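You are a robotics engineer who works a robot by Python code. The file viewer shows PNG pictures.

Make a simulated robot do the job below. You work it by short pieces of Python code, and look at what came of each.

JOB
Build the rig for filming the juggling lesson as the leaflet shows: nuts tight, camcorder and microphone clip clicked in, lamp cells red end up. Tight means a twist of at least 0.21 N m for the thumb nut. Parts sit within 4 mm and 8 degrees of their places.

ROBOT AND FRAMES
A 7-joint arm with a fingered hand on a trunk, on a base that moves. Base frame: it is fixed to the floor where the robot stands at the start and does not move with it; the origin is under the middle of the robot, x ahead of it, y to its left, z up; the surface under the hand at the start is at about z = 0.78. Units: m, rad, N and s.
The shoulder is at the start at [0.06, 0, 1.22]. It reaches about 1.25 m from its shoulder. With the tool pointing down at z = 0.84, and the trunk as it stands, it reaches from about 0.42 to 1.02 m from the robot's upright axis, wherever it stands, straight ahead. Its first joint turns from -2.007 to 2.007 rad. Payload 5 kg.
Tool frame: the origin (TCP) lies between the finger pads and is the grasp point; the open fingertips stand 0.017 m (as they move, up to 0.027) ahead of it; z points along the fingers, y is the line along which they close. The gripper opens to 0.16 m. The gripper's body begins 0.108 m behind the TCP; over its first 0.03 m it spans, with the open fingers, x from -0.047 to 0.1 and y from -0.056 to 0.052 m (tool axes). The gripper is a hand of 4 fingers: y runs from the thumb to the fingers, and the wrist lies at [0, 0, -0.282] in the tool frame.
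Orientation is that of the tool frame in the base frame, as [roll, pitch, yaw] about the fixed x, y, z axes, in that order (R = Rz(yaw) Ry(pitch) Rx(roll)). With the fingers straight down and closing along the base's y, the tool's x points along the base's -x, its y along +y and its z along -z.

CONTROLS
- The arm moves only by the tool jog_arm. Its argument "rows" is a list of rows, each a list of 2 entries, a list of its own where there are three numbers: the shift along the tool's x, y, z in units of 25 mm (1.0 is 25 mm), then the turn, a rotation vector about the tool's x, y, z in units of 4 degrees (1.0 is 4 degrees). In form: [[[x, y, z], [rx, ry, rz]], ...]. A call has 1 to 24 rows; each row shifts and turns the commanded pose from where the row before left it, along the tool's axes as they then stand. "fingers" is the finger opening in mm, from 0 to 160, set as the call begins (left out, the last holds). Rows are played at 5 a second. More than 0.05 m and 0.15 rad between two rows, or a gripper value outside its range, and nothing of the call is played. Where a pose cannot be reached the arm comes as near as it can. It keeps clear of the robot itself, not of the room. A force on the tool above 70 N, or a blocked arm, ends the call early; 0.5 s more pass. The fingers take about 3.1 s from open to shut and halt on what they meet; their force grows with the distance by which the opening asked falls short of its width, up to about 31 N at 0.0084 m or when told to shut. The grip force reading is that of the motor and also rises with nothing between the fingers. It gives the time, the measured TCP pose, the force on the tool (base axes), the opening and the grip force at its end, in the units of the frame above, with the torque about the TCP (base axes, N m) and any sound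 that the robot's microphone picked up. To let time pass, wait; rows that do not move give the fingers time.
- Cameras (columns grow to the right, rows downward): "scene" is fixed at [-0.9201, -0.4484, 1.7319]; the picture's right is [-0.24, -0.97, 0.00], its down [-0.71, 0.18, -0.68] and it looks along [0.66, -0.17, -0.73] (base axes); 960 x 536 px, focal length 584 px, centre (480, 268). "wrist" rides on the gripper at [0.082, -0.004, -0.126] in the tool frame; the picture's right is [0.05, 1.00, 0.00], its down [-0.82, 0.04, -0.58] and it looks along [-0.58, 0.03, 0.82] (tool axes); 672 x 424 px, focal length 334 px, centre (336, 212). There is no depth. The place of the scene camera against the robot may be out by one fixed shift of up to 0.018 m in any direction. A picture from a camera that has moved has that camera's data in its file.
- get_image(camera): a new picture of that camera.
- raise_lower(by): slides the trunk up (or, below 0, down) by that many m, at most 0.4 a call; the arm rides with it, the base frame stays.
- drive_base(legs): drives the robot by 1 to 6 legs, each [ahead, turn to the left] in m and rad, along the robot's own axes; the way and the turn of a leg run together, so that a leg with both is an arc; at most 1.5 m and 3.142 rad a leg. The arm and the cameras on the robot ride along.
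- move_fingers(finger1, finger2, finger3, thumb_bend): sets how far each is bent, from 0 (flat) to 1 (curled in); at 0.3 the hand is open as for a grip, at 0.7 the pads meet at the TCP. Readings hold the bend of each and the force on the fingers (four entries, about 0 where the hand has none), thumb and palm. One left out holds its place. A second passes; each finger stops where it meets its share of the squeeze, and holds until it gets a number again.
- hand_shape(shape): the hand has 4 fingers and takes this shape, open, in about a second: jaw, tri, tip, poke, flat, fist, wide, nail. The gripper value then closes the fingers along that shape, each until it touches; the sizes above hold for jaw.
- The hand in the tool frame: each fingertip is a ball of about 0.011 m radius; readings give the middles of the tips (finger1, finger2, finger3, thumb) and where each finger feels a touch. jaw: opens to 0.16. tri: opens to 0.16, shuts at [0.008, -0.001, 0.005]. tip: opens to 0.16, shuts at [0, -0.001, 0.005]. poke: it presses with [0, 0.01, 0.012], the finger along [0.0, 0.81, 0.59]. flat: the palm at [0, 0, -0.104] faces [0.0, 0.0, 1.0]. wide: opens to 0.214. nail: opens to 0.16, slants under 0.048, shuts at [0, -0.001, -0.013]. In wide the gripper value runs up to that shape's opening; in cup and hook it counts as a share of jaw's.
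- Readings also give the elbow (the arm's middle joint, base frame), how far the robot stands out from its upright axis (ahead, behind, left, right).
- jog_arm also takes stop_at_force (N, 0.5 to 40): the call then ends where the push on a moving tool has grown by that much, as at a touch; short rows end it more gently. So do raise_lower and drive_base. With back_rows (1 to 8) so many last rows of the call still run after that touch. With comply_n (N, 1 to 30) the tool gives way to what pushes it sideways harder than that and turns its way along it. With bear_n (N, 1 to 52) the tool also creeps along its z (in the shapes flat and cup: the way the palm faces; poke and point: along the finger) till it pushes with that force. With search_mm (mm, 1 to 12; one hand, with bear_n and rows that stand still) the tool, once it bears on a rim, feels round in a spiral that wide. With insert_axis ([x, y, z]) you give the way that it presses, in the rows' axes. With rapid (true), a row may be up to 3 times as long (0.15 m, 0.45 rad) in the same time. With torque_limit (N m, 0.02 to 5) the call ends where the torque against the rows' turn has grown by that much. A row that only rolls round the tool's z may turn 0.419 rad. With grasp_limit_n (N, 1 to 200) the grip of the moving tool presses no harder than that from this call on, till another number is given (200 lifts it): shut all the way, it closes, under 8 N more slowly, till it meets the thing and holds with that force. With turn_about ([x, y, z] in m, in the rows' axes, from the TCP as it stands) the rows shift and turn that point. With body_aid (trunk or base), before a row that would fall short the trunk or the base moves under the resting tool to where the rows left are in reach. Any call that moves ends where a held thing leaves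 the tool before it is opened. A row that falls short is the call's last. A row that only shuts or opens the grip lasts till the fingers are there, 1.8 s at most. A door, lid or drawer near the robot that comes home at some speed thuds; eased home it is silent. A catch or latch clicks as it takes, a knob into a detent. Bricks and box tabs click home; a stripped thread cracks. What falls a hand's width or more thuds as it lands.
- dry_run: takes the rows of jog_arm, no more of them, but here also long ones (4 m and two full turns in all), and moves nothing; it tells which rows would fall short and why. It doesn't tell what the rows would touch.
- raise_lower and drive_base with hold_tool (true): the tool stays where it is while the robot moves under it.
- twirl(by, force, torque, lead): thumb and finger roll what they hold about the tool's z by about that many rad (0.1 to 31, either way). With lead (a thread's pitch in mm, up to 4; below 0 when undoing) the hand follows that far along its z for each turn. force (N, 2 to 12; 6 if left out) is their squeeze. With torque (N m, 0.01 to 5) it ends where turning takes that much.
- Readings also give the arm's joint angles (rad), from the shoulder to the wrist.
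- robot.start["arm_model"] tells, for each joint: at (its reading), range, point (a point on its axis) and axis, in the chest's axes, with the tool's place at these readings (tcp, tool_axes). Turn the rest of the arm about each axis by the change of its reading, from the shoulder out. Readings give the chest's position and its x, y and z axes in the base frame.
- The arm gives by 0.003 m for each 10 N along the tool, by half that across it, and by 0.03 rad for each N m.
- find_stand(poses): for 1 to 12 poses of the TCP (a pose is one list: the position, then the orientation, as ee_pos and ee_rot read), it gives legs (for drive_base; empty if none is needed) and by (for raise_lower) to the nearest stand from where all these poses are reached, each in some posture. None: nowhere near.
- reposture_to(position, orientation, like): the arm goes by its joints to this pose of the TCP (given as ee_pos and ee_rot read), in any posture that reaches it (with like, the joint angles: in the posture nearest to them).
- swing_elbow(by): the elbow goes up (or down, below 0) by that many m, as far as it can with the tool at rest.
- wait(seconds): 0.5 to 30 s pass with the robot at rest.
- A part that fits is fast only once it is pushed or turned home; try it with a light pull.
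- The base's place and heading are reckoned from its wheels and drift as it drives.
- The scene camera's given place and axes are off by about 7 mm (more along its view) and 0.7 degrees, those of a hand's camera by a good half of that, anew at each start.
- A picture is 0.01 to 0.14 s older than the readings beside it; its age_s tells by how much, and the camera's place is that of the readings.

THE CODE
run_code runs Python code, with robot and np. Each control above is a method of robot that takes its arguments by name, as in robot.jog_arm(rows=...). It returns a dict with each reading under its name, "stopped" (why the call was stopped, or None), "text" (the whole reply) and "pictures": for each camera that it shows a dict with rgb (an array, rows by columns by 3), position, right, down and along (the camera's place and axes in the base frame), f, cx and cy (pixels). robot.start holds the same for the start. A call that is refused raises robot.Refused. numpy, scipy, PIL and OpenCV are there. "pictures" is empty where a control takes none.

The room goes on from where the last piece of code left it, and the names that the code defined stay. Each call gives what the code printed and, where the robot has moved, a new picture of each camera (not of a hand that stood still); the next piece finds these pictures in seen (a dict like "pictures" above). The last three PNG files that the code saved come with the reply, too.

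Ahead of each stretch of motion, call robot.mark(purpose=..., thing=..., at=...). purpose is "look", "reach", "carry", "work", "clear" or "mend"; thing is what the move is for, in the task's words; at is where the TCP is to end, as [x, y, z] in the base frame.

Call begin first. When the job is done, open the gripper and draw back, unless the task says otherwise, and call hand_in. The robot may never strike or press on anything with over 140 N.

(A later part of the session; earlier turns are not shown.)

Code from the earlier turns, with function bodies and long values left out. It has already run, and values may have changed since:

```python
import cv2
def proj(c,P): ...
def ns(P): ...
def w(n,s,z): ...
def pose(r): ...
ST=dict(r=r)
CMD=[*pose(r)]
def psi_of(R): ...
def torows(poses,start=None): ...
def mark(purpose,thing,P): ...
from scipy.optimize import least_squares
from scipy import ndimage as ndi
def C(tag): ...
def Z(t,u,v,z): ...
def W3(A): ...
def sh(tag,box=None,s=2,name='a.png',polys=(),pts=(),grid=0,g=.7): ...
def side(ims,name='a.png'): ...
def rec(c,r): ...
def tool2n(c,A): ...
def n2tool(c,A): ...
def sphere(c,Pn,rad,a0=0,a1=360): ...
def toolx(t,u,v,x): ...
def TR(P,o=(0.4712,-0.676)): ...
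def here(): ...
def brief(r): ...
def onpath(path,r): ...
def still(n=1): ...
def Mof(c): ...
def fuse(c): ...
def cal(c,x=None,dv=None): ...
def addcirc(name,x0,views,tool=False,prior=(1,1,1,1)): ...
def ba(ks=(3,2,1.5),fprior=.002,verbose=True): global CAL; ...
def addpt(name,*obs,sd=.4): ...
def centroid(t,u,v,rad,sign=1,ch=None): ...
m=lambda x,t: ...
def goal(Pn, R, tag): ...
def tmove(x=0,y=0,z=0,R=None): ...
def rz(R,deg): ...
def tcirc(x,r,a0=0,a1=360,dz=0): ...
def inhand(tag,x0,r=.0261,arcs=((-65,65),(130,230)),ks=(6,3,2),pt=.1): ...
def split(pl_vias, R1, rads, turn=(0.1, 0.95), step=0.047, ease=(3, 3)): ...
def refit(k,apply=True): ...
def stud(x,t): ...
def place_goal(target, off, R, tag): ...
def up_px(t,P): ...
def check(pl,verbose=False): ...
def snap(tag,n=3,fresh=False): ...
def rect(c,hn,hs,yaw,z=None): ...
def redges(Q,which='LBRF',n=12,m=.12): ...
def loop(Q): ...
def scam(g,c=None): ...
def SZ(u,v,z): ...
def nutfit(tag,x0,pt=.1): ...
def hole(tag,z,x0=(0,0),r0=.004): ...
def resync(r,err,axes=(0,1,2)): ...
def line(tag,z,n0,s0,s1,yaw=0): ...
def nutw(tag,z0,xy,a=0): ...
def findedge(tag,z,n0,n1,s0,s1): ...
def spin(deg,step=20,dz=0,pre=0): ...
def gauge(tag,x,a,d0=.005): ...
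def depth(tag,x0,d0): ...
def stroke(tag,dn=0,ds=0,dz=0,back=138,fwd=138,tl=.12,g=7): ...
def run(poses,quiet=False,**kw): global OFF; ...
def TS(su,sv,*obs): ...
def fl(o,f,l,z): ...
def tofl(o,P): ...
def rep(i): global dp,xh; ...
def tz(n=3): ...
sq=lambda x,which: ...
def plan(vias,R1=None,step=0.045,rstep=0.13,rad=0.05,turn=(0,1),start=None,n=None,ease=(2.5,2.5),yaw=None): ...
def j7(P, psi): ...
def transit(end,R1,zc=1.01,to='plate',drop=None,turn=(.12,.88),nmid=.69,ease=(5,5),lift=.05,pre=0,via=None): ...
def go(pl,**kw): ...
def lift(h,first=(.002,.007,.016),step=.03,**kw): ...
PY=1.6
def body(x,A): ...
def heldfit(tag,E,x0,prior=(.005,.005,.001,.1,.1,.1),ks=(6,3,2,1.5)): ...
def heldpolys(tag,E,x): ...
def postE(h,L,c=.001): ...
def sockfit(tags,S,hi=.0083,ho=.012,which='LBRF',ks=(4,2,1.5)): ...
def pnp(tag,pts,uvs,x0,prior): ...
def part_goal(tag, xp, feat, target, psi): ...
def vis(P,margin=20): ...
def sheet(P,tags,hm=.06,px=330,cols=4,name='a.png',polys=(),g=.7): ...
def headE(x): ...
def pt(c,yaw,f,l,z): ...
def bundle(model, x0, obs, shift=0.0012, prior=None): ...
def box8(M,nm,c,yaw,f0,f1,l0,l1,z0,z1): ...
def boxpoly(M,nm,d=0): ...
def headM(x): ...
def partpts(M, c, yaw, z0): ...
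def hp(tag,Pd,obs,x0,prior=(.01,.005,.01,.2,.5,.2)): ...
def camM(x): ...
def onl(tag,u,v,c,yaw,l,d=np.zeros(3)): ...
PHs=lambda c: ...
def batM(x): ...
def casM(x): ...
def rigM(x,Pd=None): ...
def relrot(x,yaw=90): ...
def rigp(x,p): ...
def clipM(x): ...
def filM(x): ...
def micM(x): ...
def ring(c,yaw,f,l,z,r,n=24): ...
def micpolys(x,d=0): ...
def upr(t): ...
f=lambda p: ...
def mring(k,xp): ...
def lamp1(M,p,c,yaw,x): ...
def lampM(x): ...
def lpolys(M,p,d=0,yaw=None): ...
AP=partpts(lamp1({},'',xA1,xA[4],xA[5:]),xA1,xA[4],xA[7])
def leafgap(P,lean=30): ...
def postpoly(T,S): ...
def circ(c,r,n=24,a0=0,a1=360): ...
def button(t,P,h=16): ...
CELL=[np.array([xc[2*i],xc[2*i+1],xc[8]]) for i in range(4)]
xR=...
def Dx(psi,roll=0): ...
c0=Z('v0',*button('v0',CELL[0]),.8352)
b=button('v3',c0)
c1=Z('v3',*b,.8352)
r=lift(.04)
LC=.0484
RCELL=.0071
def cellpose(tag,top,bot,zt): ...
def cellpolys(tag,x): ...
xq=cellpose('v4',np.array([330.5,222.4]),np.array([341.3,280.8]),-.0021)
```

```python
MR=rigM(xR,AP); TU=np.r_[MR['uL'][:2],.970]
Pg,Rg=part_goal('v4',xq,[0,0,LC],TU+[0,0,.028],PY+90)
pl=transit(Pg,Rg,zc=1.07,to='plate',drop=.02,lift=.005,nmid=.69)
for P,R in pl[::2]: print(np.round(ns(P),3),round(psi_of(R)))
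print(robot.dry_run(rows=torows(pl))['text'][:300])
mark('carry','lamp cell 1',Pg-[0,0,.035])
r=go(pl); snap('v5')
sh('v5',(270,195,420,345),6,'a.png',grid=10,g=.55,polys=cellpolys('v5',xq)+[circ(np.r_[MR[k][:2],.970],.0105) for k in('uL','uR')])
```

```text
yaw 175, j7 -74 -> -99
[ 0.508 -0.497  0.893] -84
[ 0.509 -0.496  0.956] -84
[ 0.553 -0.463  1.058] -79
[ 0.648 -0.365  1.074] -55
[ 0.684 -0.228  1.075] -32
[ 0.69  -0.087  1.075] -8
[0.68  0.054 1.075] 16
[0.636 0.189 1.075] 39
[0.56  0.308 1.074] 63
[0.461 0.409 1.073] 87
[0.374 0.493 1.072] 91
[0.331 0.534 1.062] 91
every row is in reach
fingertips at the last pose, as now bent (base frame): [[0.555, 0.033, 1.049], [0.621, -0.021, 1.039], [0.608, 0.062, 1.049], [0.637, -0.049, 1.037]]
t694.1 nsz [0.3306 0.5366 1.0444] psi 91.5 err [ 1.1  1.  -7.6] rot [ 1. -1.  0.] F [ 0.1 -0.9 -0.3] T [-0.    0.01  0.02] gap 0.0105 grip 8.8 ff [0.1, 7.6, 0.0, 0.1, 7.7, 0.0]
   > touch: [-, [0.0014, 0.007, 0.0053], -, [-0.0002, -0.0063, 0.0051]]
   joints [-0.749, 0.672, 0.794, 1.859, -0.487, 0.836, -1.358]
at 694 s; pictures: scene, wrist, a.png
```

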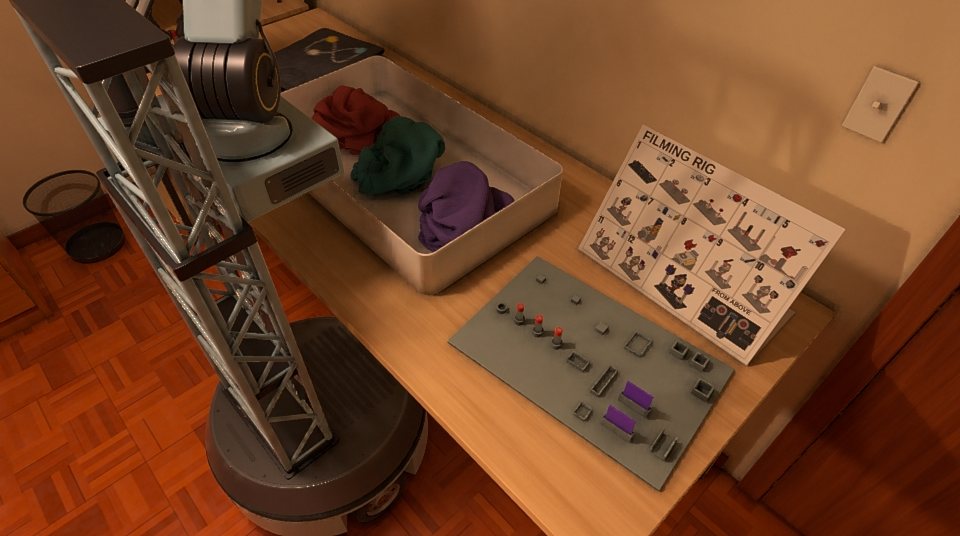

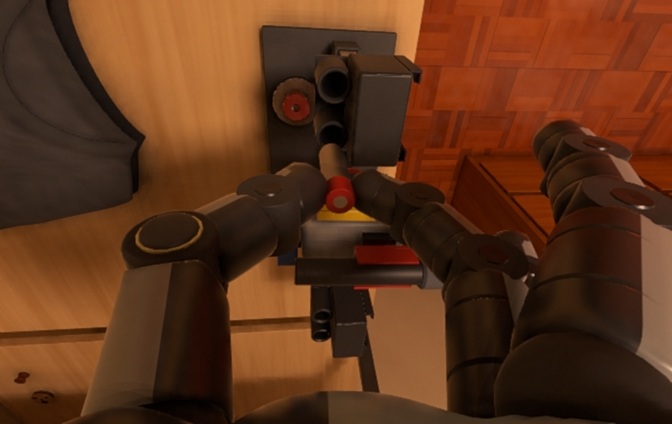

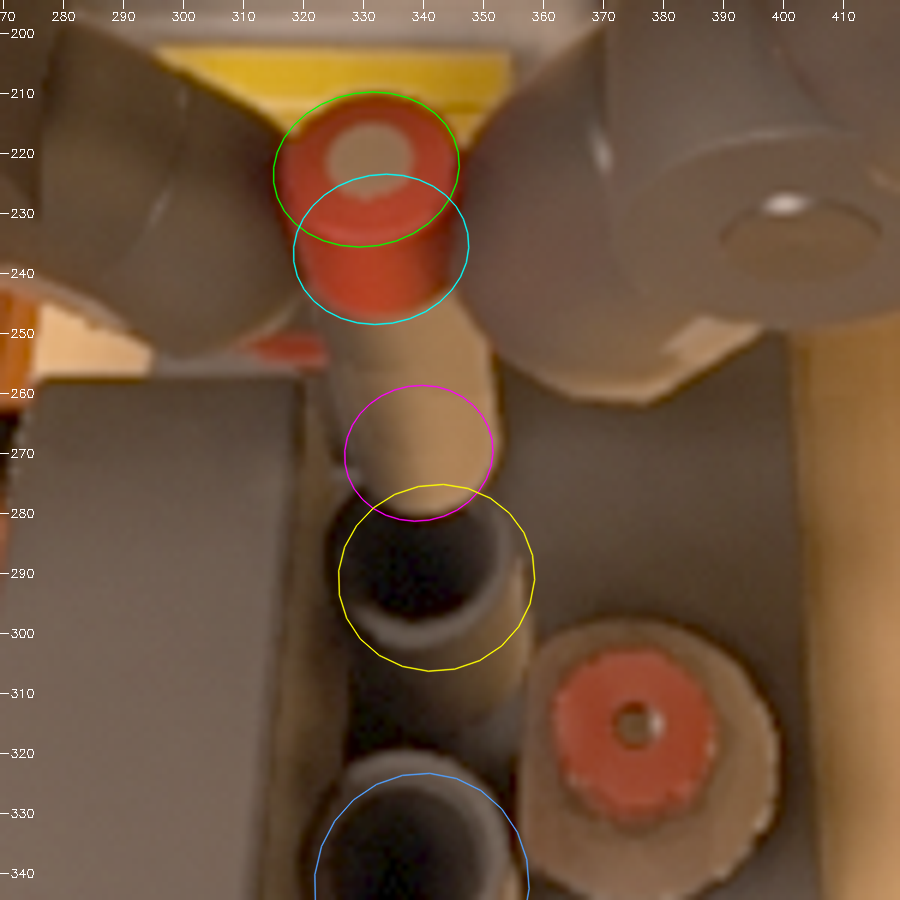

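```python
sh('v5',(240,245,370,380),7,'a.png',grid=10,g=.5)
sh('v5',(305,200,375,310),9,'b.png',grid=10,g=.5)
```

```text
at 694 s; pictures: a.png, b.png
```

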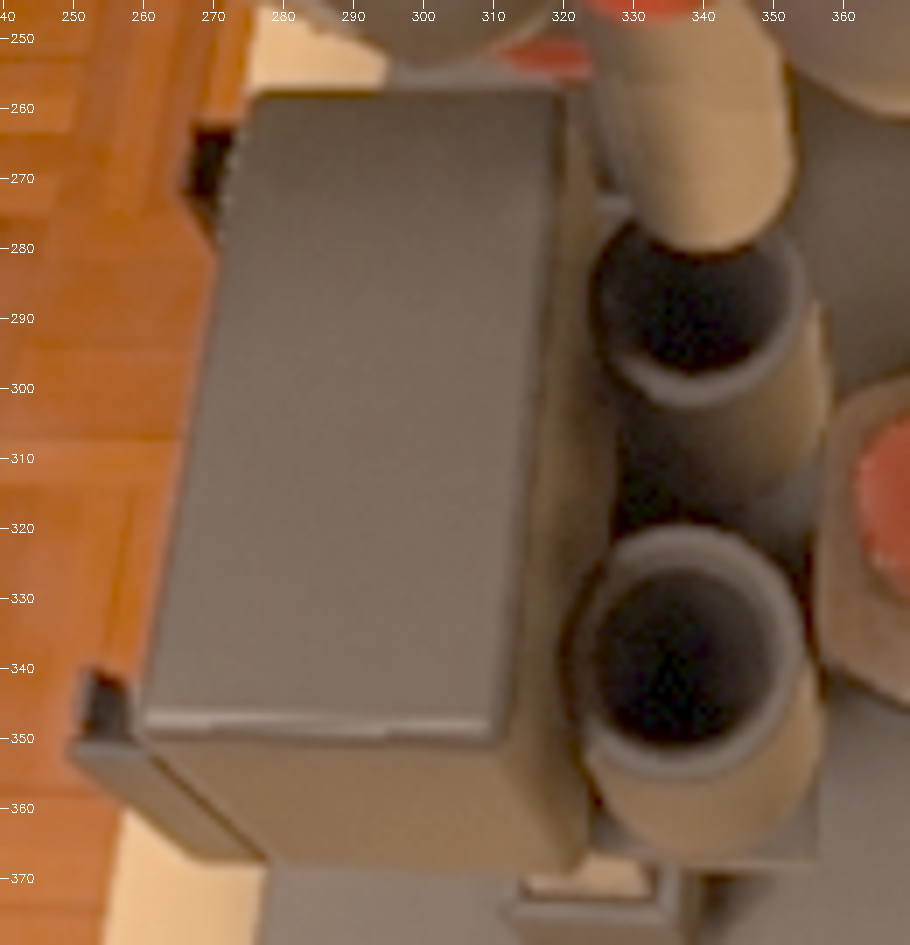

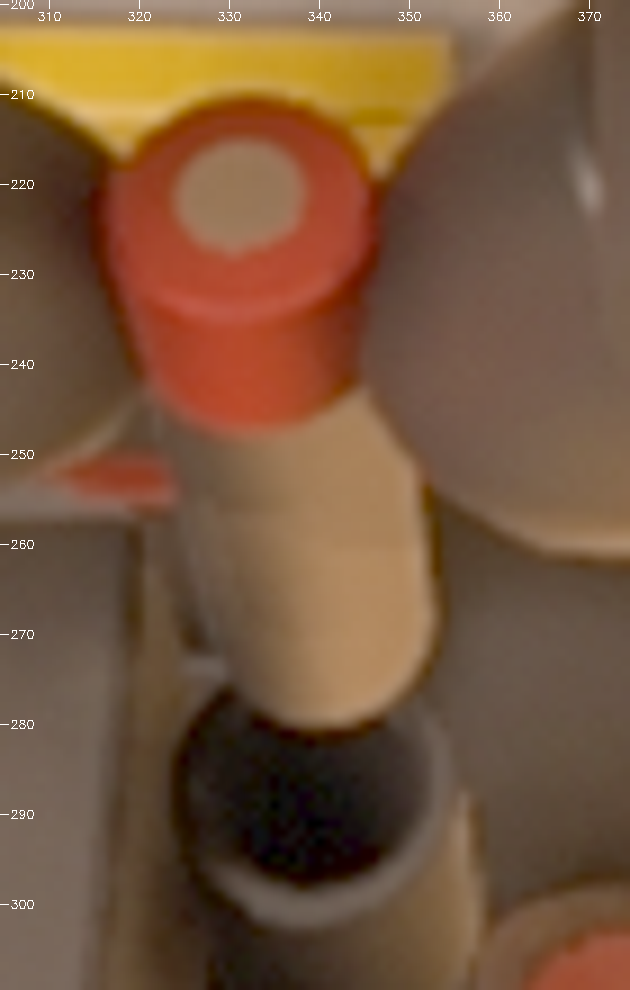

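```python
pk2=[('yFL1',275,257.3),('yBL1',320,257),('yFR1',259.3,348.3),('yBR1',311,349.8),('yBR0',323,369.5),('yFR0',278,368),('rFR0',268,367.7),('rFR1',249,352),('rFL1',267,262.5),('uL',339.2,287.5),('uR',337.1,337.6)]
x2,_=bundle(lambda x:rigM(x,AP),xR,[('v5',*p) for p in pk2],shift=1e-5,prior=[.01,.01,.01,5,.05,.05])
uL=Z('v5',339.2,287.5,.970); uR=Z('v5',337.1,337.6,.970); print(uL,uR,np.linalg.norm(uL-uR),rigM(x2,AP)['uL'])
xq=cellpose('v5',np.array([331.2,221.3]),np.array([341.8,280.4]),-.0021)
Pg,Rg=part_goal('v5',xq,[0,0,LC],uL+[0,0,.003],PY+90)
print(ns(Pg-CMD[0]))
mark('carry','lamp cell 1',Pg-[0,0,.009])
r=run(plan([Pg+[0,0,.014],Pg],Rg,step=.010,rad=.01,ease=(1.5,2.5))); snap('v6')
print(tool2n(C('v6'),body(xq,[0,0,LC])))
sh('v6',(300,200,380,345),7,'a.png',grid=10,g=.5,polys=cellpolys('v6',xq)[2:]+[circ(u,.0105) for u in(uL,uR)])
```

```text
x [ 0.3012  0.5205  0.989   1.9514  0.0059 -0.0064] 
sd [0.0002 0.0002 0.0006 0.1947 0.0051 0.0046] 
shifts {'v5': [-0.0, 0.0, 0.0]} rms px 0.48
[0.3257 0.537  0.97  ] [0.327  0.5057 0.97  ] 0.03127390119788434 [0.3256 0.537  0.9707]
top [-0.      0.0017 -0.0021] dir [ 0.021 -0.099  0.995] bottom [ 0.001  -0.0031  0.0461] world dir [-0.005 -0.007 -1.   ]
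[-0.0032  0.0007 -0.0251]
t695.5 nsz [0.3279 0.538  1.0194] psi 91.6 err [ 1.6  1.6 -7.4] rot [ 0.  1. -2.] F [-0.2  0.1 -0.7] T [-0.   -0.04  0.  ] gap 0.0105 grip 9.1 ff [0.1, 7.6, 0.0, 0.1, 7.7, 0.1]
   > touch: [-, [0.0013, 0.0071, 0.0047], -, [0.0006, -0.0073, 0.005]]
[0.3267 0.5373 0.9732]
at 696 s; pictures: scene, wrist, a.png
```

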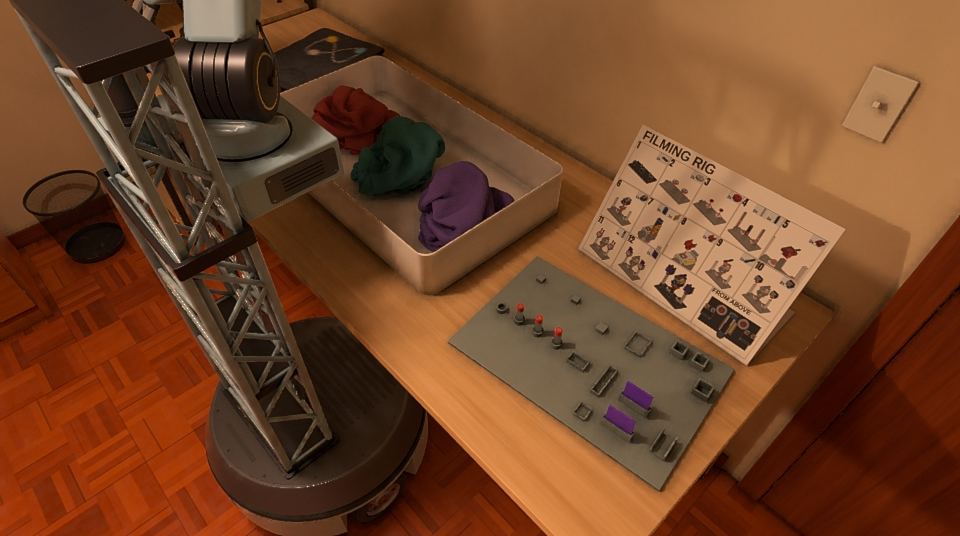

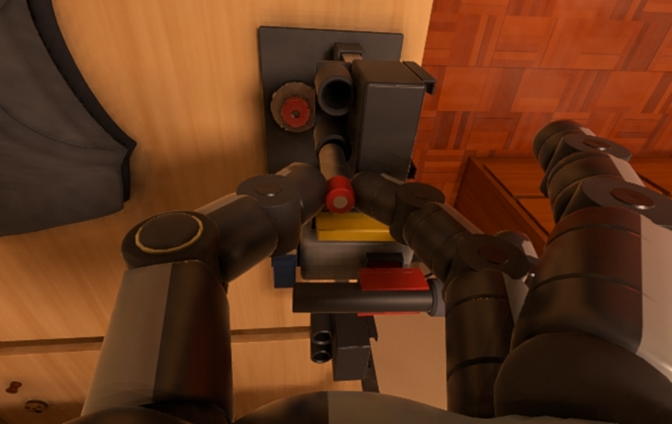

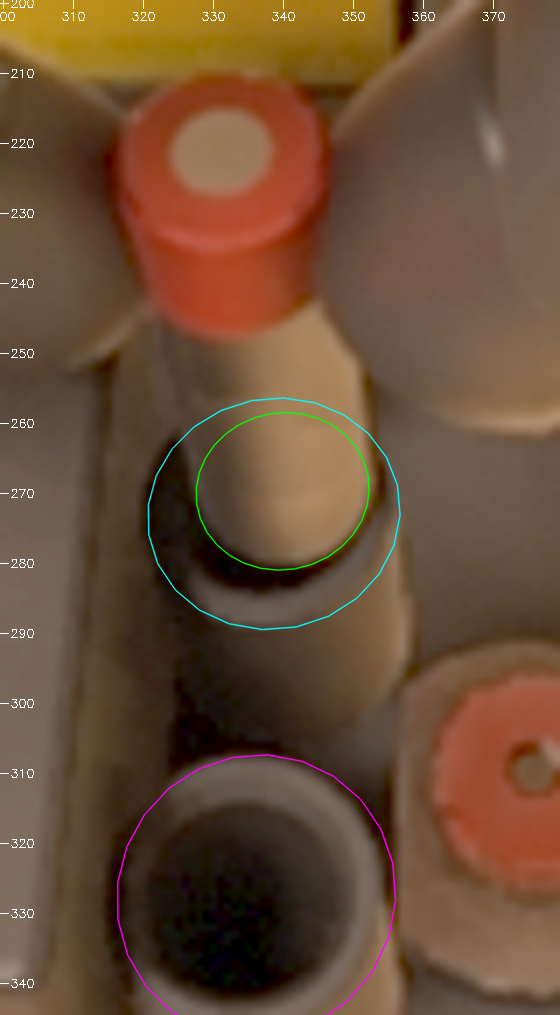

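```python
P0=CMD[0].copy(); dv=W3([-.0014,-.0004,0])
mark('carry','lamp cell 1',P0+dv-[0,0,.011])
r=run([(P0+dv*k-[0,0,d],CMD[1]) for k,d in ((.8,.001),(1,.004),(1,.007),(1,.009),(1,.011))],stop_at_force=2.5); snap('v7')
print(tool2n(C('v7'),body(xq,[0,0,LC])))
sh('v7',(280,200,400,345),6,'a.png',grid=10,g=.5,polys=cellpolys('v7',xq)[::2]+[circ(u,.0105) for u in(uL,uR)])
```

```text
t697.3 nsz [0.326  0.5364 1.0084] psi 91.5 err [ 1.1  0.5 -7.4] rot [-1.  1.  0.] F [-0.8  0.2  1. ] T [0.01 0.02 0.01] gap 0.0093 grip 8.8 ff [0.0, 9.5, 0.0, 0.1, 8.0, 0.1]
   > touch: [-, [0.0015, 0.0081, 0.0063], -, [-0.0008, -0.0068, 0.005]]
   > stopped in row 5: the force on the tool changed by as much as was asked; the commanded pose now lies on the row's line, as far along as the tool got
[0.3242 0.5367 0.9626]
at 697 s; pictures: scene, wrist, a.png
```

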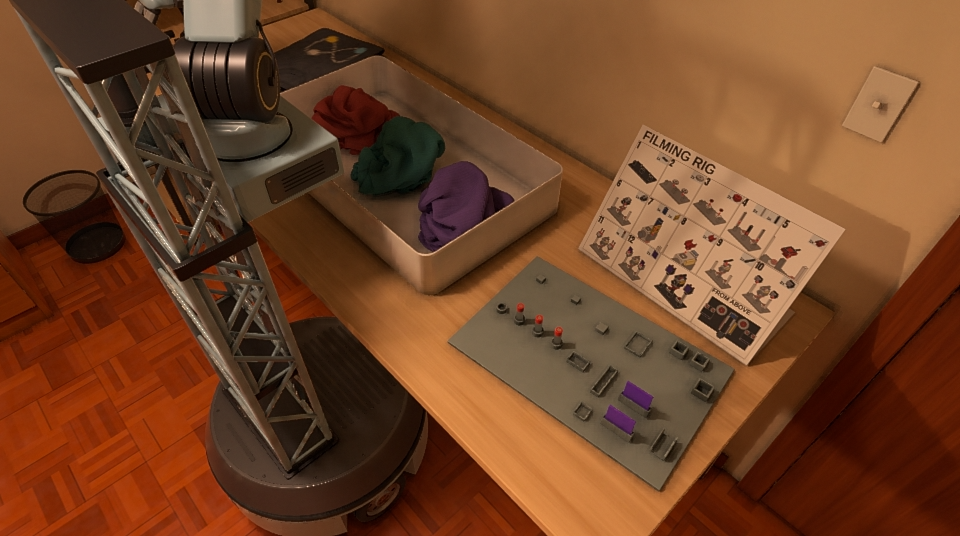

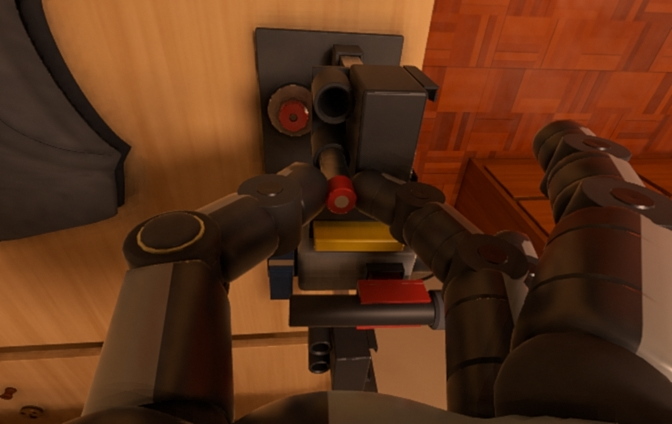

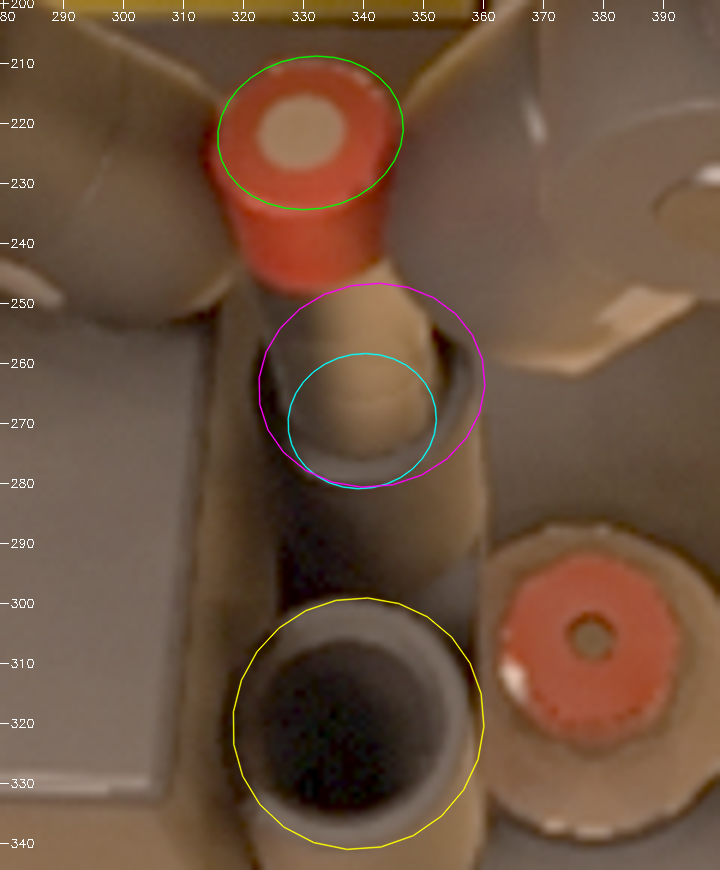

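```python
mark('clear','lamp cell 1',CMD[0])
r=run([(CMD[0]+[0,0,.0008],CMD[1])]*3,fingers=21); snap('v8')
sh('v8',(280,200,400,345),6,'a.png',grid=10,g=.5,polys=[circ(np.r_[uL[:2],.9915],.0071)])
```

```text
t699.2 nsz [0.3261 0.5367 1.0087] psi 91.5 err [ 1.2  0.8 -7.9] rot [1. 1. 0.] F [ 0.7 -1.3  0.1] T [-0.07  0.05 -0.02] gap 0.0217 grip 0.1 ff [0.1, 0.0, 0.1, 0.0, 0.1, 0.0]
   > mean force: [-0.36, 0.05, 0.34]
at 699 s; pictures: scene, wrist, a.png
```

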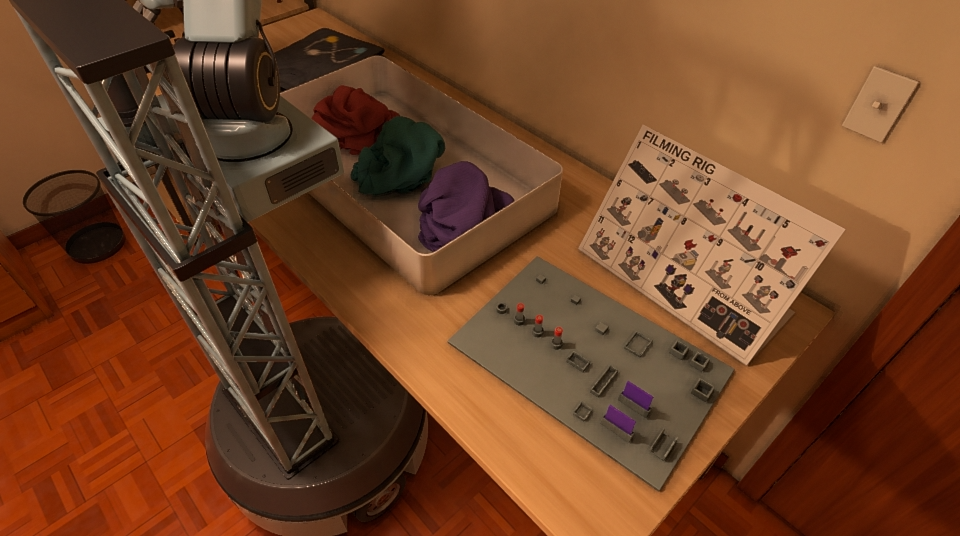

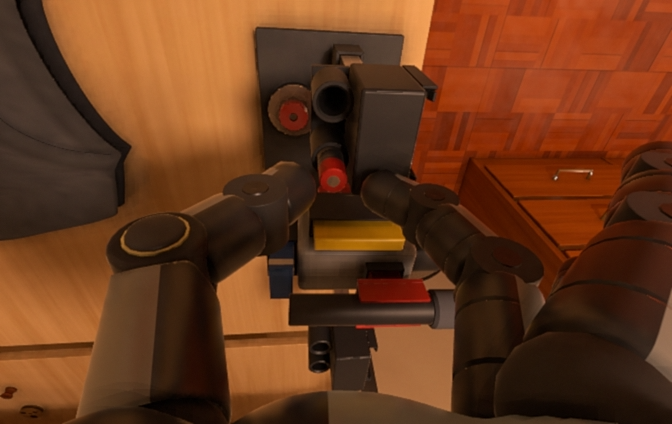

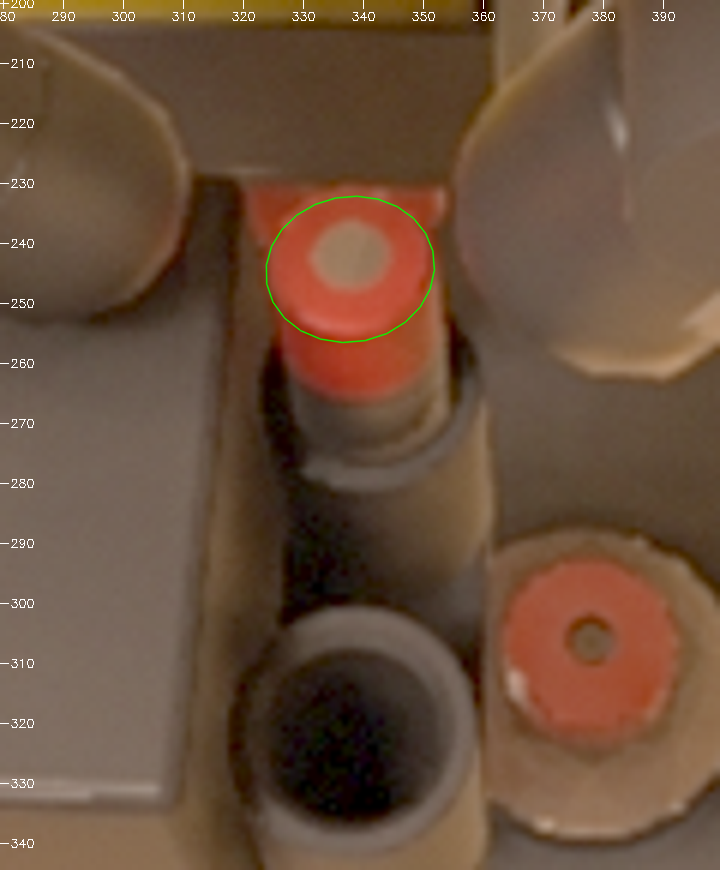

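```python
CV=[(Z('v0',*button('v0',CELL[i]),.8352)+Z('v1',*button('v1',CELL[i]),.8352))/2 for i in range(4)]; print(np.round(CV,4))
RC=Dx(-84,-.07); CT=np.array([.0003,.0008,-.001])
def to_cell(i,tag,ref='v1',zc=1.055,lift=.02):
    Pg,Rg=place_goal(CV[i],CT,RC,ref)
    pl=transit(Pg+[0,0,.022],Rg,zc=zc,to='tray',drop=.07,lift=lift,nmid=.69)
    mark('reach','lamp cell %d'%(i+1),Pg)
    r=go(pl,fingers=28)
    if r['stopped']: return r
    r=run(plan([Pg],Rg,step=.010,ease=(1.5,2.5)),fingers=24); snap(tag)
    b=button(tag,CV[i]); c1=Z(tag,*b,.8352); print(c1,n2tool(C(tag),c1)); print(np.array(r['fingertips'])[[1,3]])
    sh(tag,(260,170,420,330),5,'a.png',grid=10,polys=[circ(c1,.0072)])
    return r
r=to_cell(1,'w0')
```

```text
[[ 0.5075 -0.4963  0.8352]
 [ 0.5154 -0.5406  0.8352]
 [ 0.5233 -0.5847  0.8352]
 [ 0.5311 -0.6292  0.8352]]
yaw -176, j7 -76 -> -65
t704.5 nsz [ 0.5169 -0.5393  0.8592] psi -84.0 err [ 2.7  1.9 -4.6] rot [ 1.  2. -2.] F [-0.1  0.4  0.3] T [-0.02  0.01 -0.01] gap 0.028 grip 0.1 ff [0.0, 0.0, 0.1, 0.0, 0.1, 0.0]
   joints [1.114, 0.705, 0.012, 2.176, 0.225, 0.243, -1.379]
t705.6 nsz [ 0.5154 -0.5408  0.8343] psi -84.0 err [ 1.2  0.5 -7.5] rot [ 1.  4. -2.] F [-0.5  0.5 -0.3] T [-0.03  0.04 -0.01] gap 0.0238 grip 0.0 ff [0.0, 0.1, 0.0, 0.0, 0.1, 0.0]
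[ 0.5153 -0.5408  0.8352] [ 0.0006 -0.0003 -0.0006]
[[ 0.0005  0.0224  0.0061]
 [-0.0003 -0.0253  0.0041]]
at 706 s; pictures: scene, wrist, a.png
```

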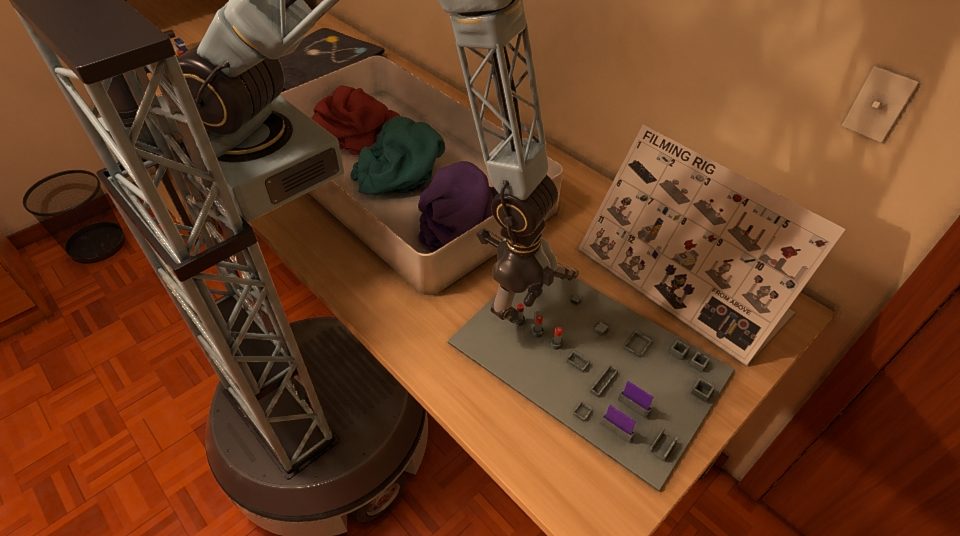

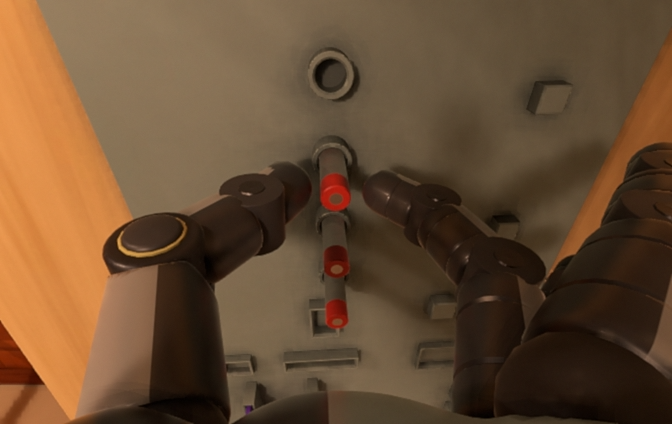

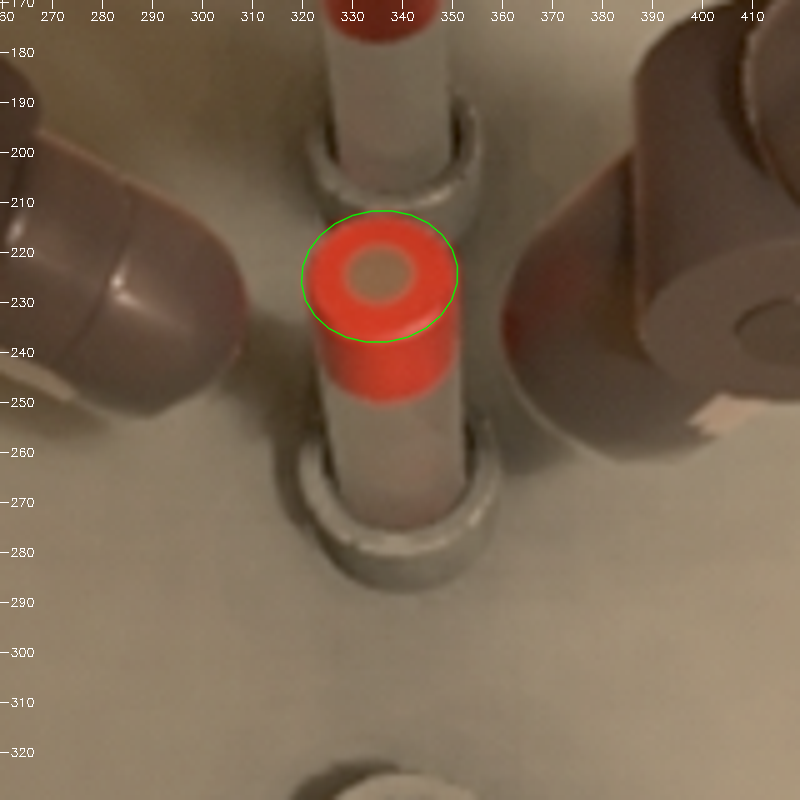

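```python
def take_cell(i,tag,dest):
    r=run(still(5),fingers=0,grasp_limit_n=9); ff=r['finger forces']
    zt=n2tool(C(tag),Z(tag,*button(tag,CV[i]),.8352))[2]+(pose(r)[0][2]-C(tag)['P'][2])
    if ff[1]<5 or ff[4]<5: print('not held'); return None
    mark('carry','lamp cell %d'%(i+1),w(dest[0],dest[1],1.01))
    r=lift(.04); snap(tag+'b')
    top=button(tag+'b',tool2n(C(tag+'b'),[0,.001,zt])); print(zt,top)
    sh(tag+'b',(290,195,380,295),10,'a.png',grid=10)
    return zt,top
zt,top=take_cell(1,'w0',uR)
```

```text
t707.9 nsz [ 0.5153 -0.5408  0.8343] psi -84.0 err [ 1.1  0.4 -7.5] rot [ 1.  2. -2.] F [-0.7 -0.5  0. ] T [ 0.02 -0.02 -0.02] gap 0.0106 grip 8.9 ff [0.1, 8.2, 0.0, 0.0, 8.2, 0.1]
   > mean force: [0.07, -0.09, -0.09]
   > touch: [-, [0.0018, 0.0077, 0.0047], -, [0.0006, -0.0059, 0.0058]]
t709.4 nsz [ 0.5132 -0.5421  0.8753] psi -84.0 err [-1.  -0.8 -6.5] rot [ 1.  2. -2.] F [-0.2 -0.7  0.1] T [ 0.01 -0.02 -0.01] gap 0.0106 grip 8.9 ff [0.1, 8.3, 0.0, 0.1, 8.1, 0.0]
   > touch: [-, [0.0007, 0.0078, 0.0048], -, [-0.0005, -0.006, 0.0049]]
-0.0009188788638448243 (np.float64(336.74078590785905), np.float64(201.05867208672086))
at 709 s; pictures: scene, wrist, a.png
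```

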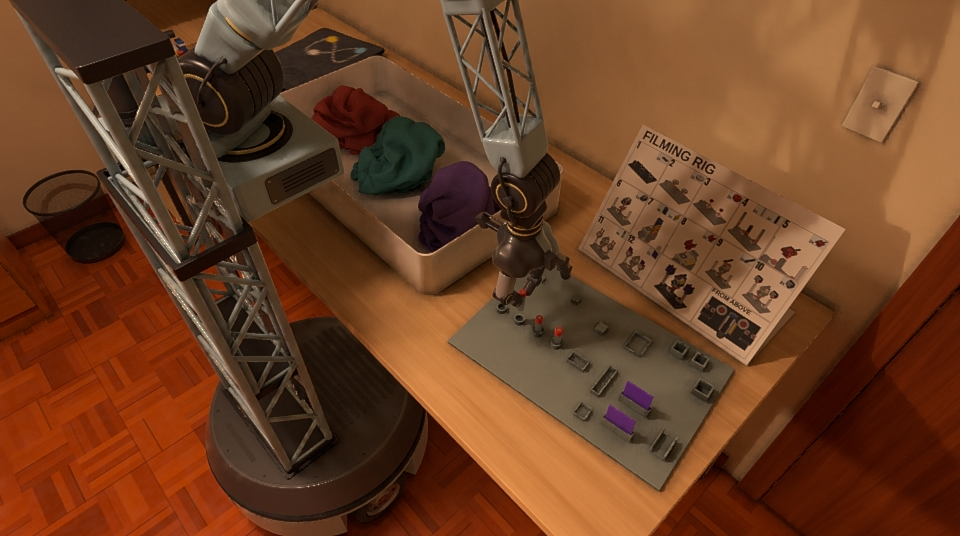

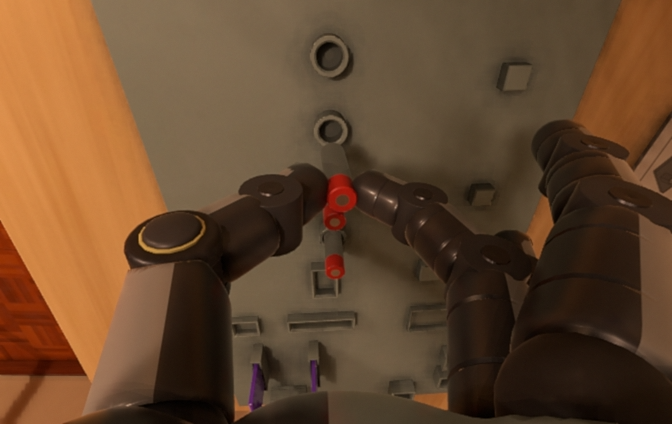

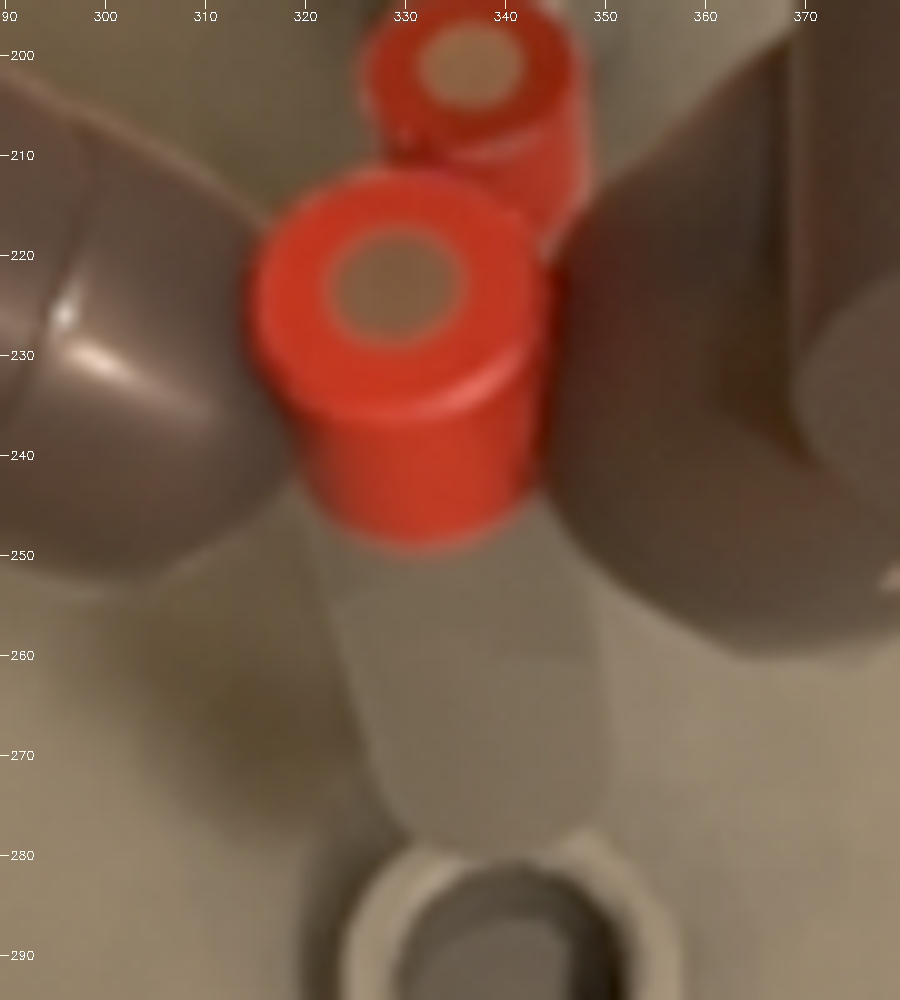

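```python
xq=cellpose('w0b',np.array([329.2,223.2]),np.array([340.3,280.8]),zt)
uR=Z('v8',338.3,321.3,.970); print(uR)
def to_tube(i,U,tag,ref='v6',zc=1.07,h=.004,via=None):
    Pg,Rg=part_goal(ref,xq,[0,0,LC],U+[0,0,h],PY+90)
    pl=transit(Pg+[0,0,.026],Rg,zc=zc,to='plate',drop=.02,lift=.005,nmid=.69,via=via)
    mark('carry','lamp cell %d'%(i+1),Pg-[0,0,.011])
    r=go(pl)
    if r['stopped']: return r
    print('hover foot',ns(pose(r)[0]+pose(r)[1]@body(xq,[0,0,LC])))
    r=run(plan([Pg],Rg,step=.010,ease=(1.5,2.5))); snap(tag)
    print('foot',tool2n(C(tag),body(xq,[0,0,LC])),'tube',U)
    sh(tag,(300,200,380,310),9,'a.png',grid=10,g=.5,polys=cellpolys(tag,xq)[::2]+[circ(U,.0105)])
    return r
r=to_tube(1,uR,'w1')
```

```text
top [ 0.0003  0.0026 -0.0009] dir [ 0.01  -0.098  0.995] bottom [ 0.0008 -0.0022  0.0472] world dir [-0.034  0.008 -0.999]
[0.3267 0.5052 0.97  ]
yaw 176, j7 -81 -> -99
t714.8 nsz [0.3299 0.501  1.0457] psi 91.3 err [ 2.5 -3.4 -9. ] rot [1. 7. 3.] F [ 0.2 -0.  -1.1] T [0.   0.01 0.  ] gap 0.0107 grip 8.6 ff [0.1, 7.8, 0.0, 0.0, 8.0, 0.0]
   > touch: [-, [0.0003, 0.0077, 0.0049], -, [-0.0001, -0.0058, 0.0049]]
   joints [-0.719, 0.614, 0.794, 1.944, -0.461, 0.801, -1.368]
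hover foot [0.3275 0.5003 0.9985]
t716.0 nsz [0.3286 0.5039 1.0202] psi 91.4 err [ 1.2 -0.5 -8.5] rot [-1.  5.  2.] F [-0.3  0.1  0.4] T [ 0.02 -0.03  0.01] gap 0.0107 grip 9.1 ff [0.0, 7.8, 0.1, 0.0, 7.9, 0.0]
   > touch: [-, [0.0001, 0.0081, 0.0043], -, [-0.0005, -0.0056, 0.0047]]
foot [0.3263 0.504  0.9732] tube [0.3267 0.5052 0.97  ]
at 716 s; pictures: scene, wrist, a.png
```

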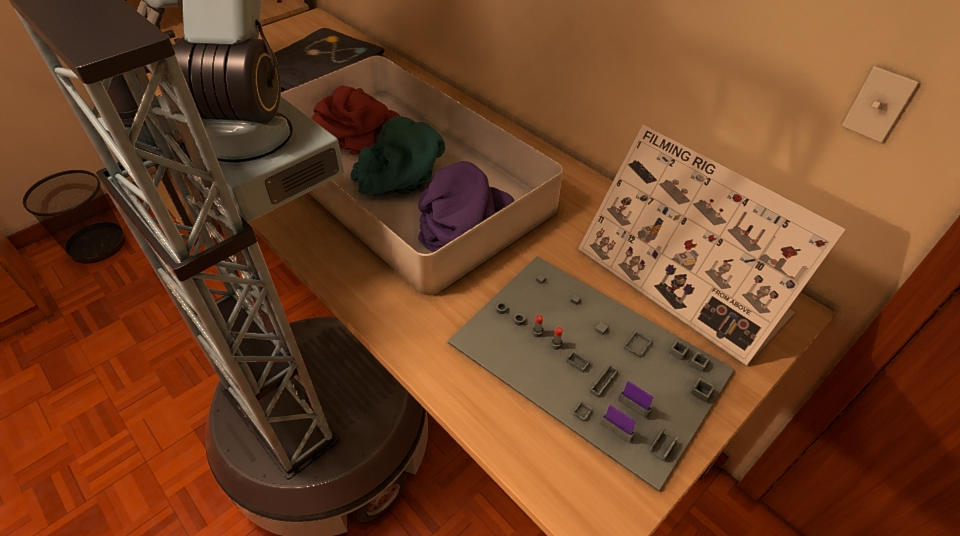

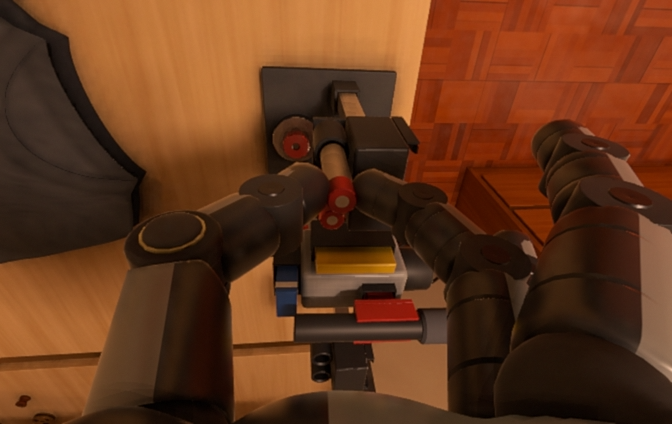

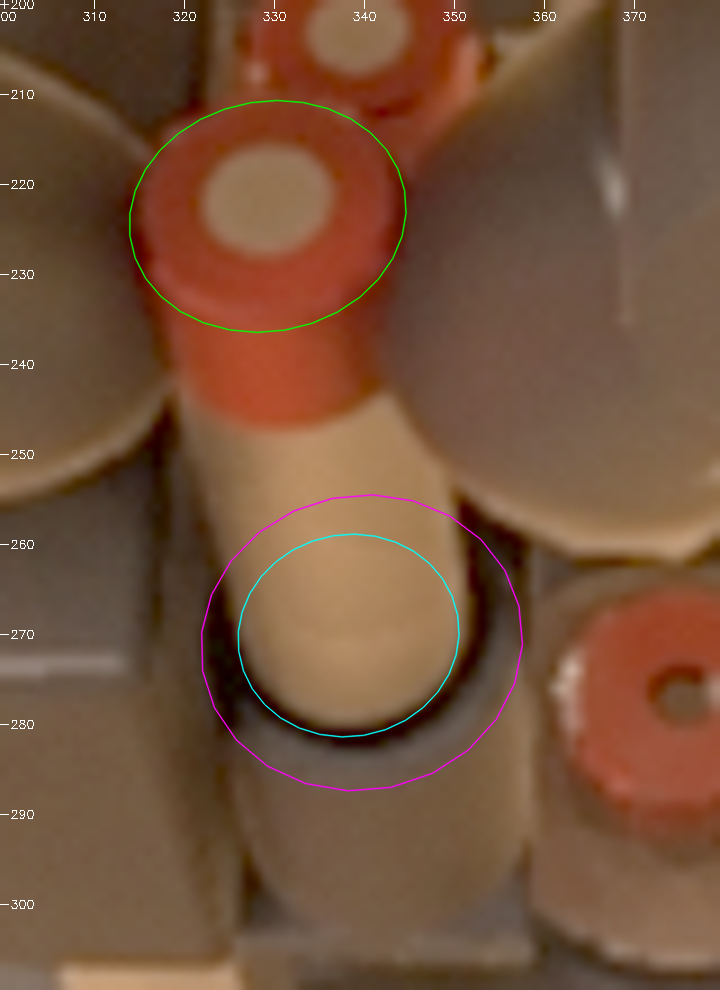

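```python
def insert_cell(i,U,tag,dv=(0,0),zend=1.0100):
    P0=CMD[0].copy(); dv=W3([dv[0],dv[1],0]); d1=pose(ST['r'])[0][2]-zend
    mark('carry','lamp cell %d'%(i+1),P0+dv-[0,0,d1])
    r=run([(P0+dv*k-[0,0,d1*d],CMD[1]) for k,d in ((.8,.12),(1,.4),(1,.7),(1,.9),(1,1))],stop_at_force=2.5); snap(tag)
    foot=tool2n(C(tag),body(xq,[0,0,LC])); print('foot',foot)
    top=np.array([671,423])-proj(C(tag),W3(tool2n(C(tag),xq[:3]))); b=button2(tag,top); print('button',np.round(top,1),np.round(b,1))
    if foot[2]>.9655 or np.linalg.norm(b-top)>3: 
        sh(tag,(280,200,400,345),6,'a.png',grid=10,g=.5,polys=cellpolys(tag,xq)[::2]+[circ(U,.0105)]); return r
    mark('clear','lamp cell %d'%(i+1),CMD[0])
    r=run(still(3),fingers=21); snap(tag+'b')
    sh(tag+'b',(280,170,400,315),6,'a.png',grid=10,g=.5,polys=[circ(np.r_[U[:2],.9925],.0071)]); return r
def button2(t,uv,h=13):
    c=C(t); u0,v0=int(671-uv[0])-h,int(423-uv[1])-h
    im=cv2.resize(c['rgb'][v0:v0+2*h,u0:u0+2*h].astype(np.float32),None,fx=6,fy=6,interpolation=cv2.INTER_CUBIC)
    q=im[...,1]/(im[...,0]+1); lab,n=ndi.label(q>.47); m=lab==lab[6*h,6*h]
    yy,xx=np.nonzero(m); return np.array([671-(u0+(xx.mean()+.5)/6-.5),423-(v0+(yy.mean()+.5)/6-.5)])
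print(button2('w1',(329,223)))
r=insert_cell(1,uR,'w2',(.0002,.0004))
```

```text
[329.1429 221.6028]
t717.3 nsz [0.3289 0.5048 1.0109] psi 91.4 err [ 1.2 -0.  -7.6] rot [-1.  5.  2.] F [ 0.1 -0.4  0. ] T [-0.01  0.    0.  ] gap 0.0107 grip 9.0 ff [0.0, 7.9, 0.1, 0.1, 7.9, 0.0]
   > touch: [-, [0.0, 0.0083, 0.0048], -, [0.0002, -0.0059, 0.0047]]
foot [0.3266 0.5051 0.9641]
button [329.2 223.2] [329.2 221.6]
t719.3 nsz [0.3287 0.5049 1.0109] psi 91.3 err [ 1.1  0.  -7.6] rot [-1.  5.  4.] F [-0.2 -0.4  0.5] T [ 0.    0.01 -0.02] gap 0.0226 grip 0.1 ff [0.0, 0.1, 0.0, 0.0, 0.0, 0.1]
   > mean force: [-0.08, 0.1, -0.06]
at 719 s; pictures: scene, wrist, a.png
```

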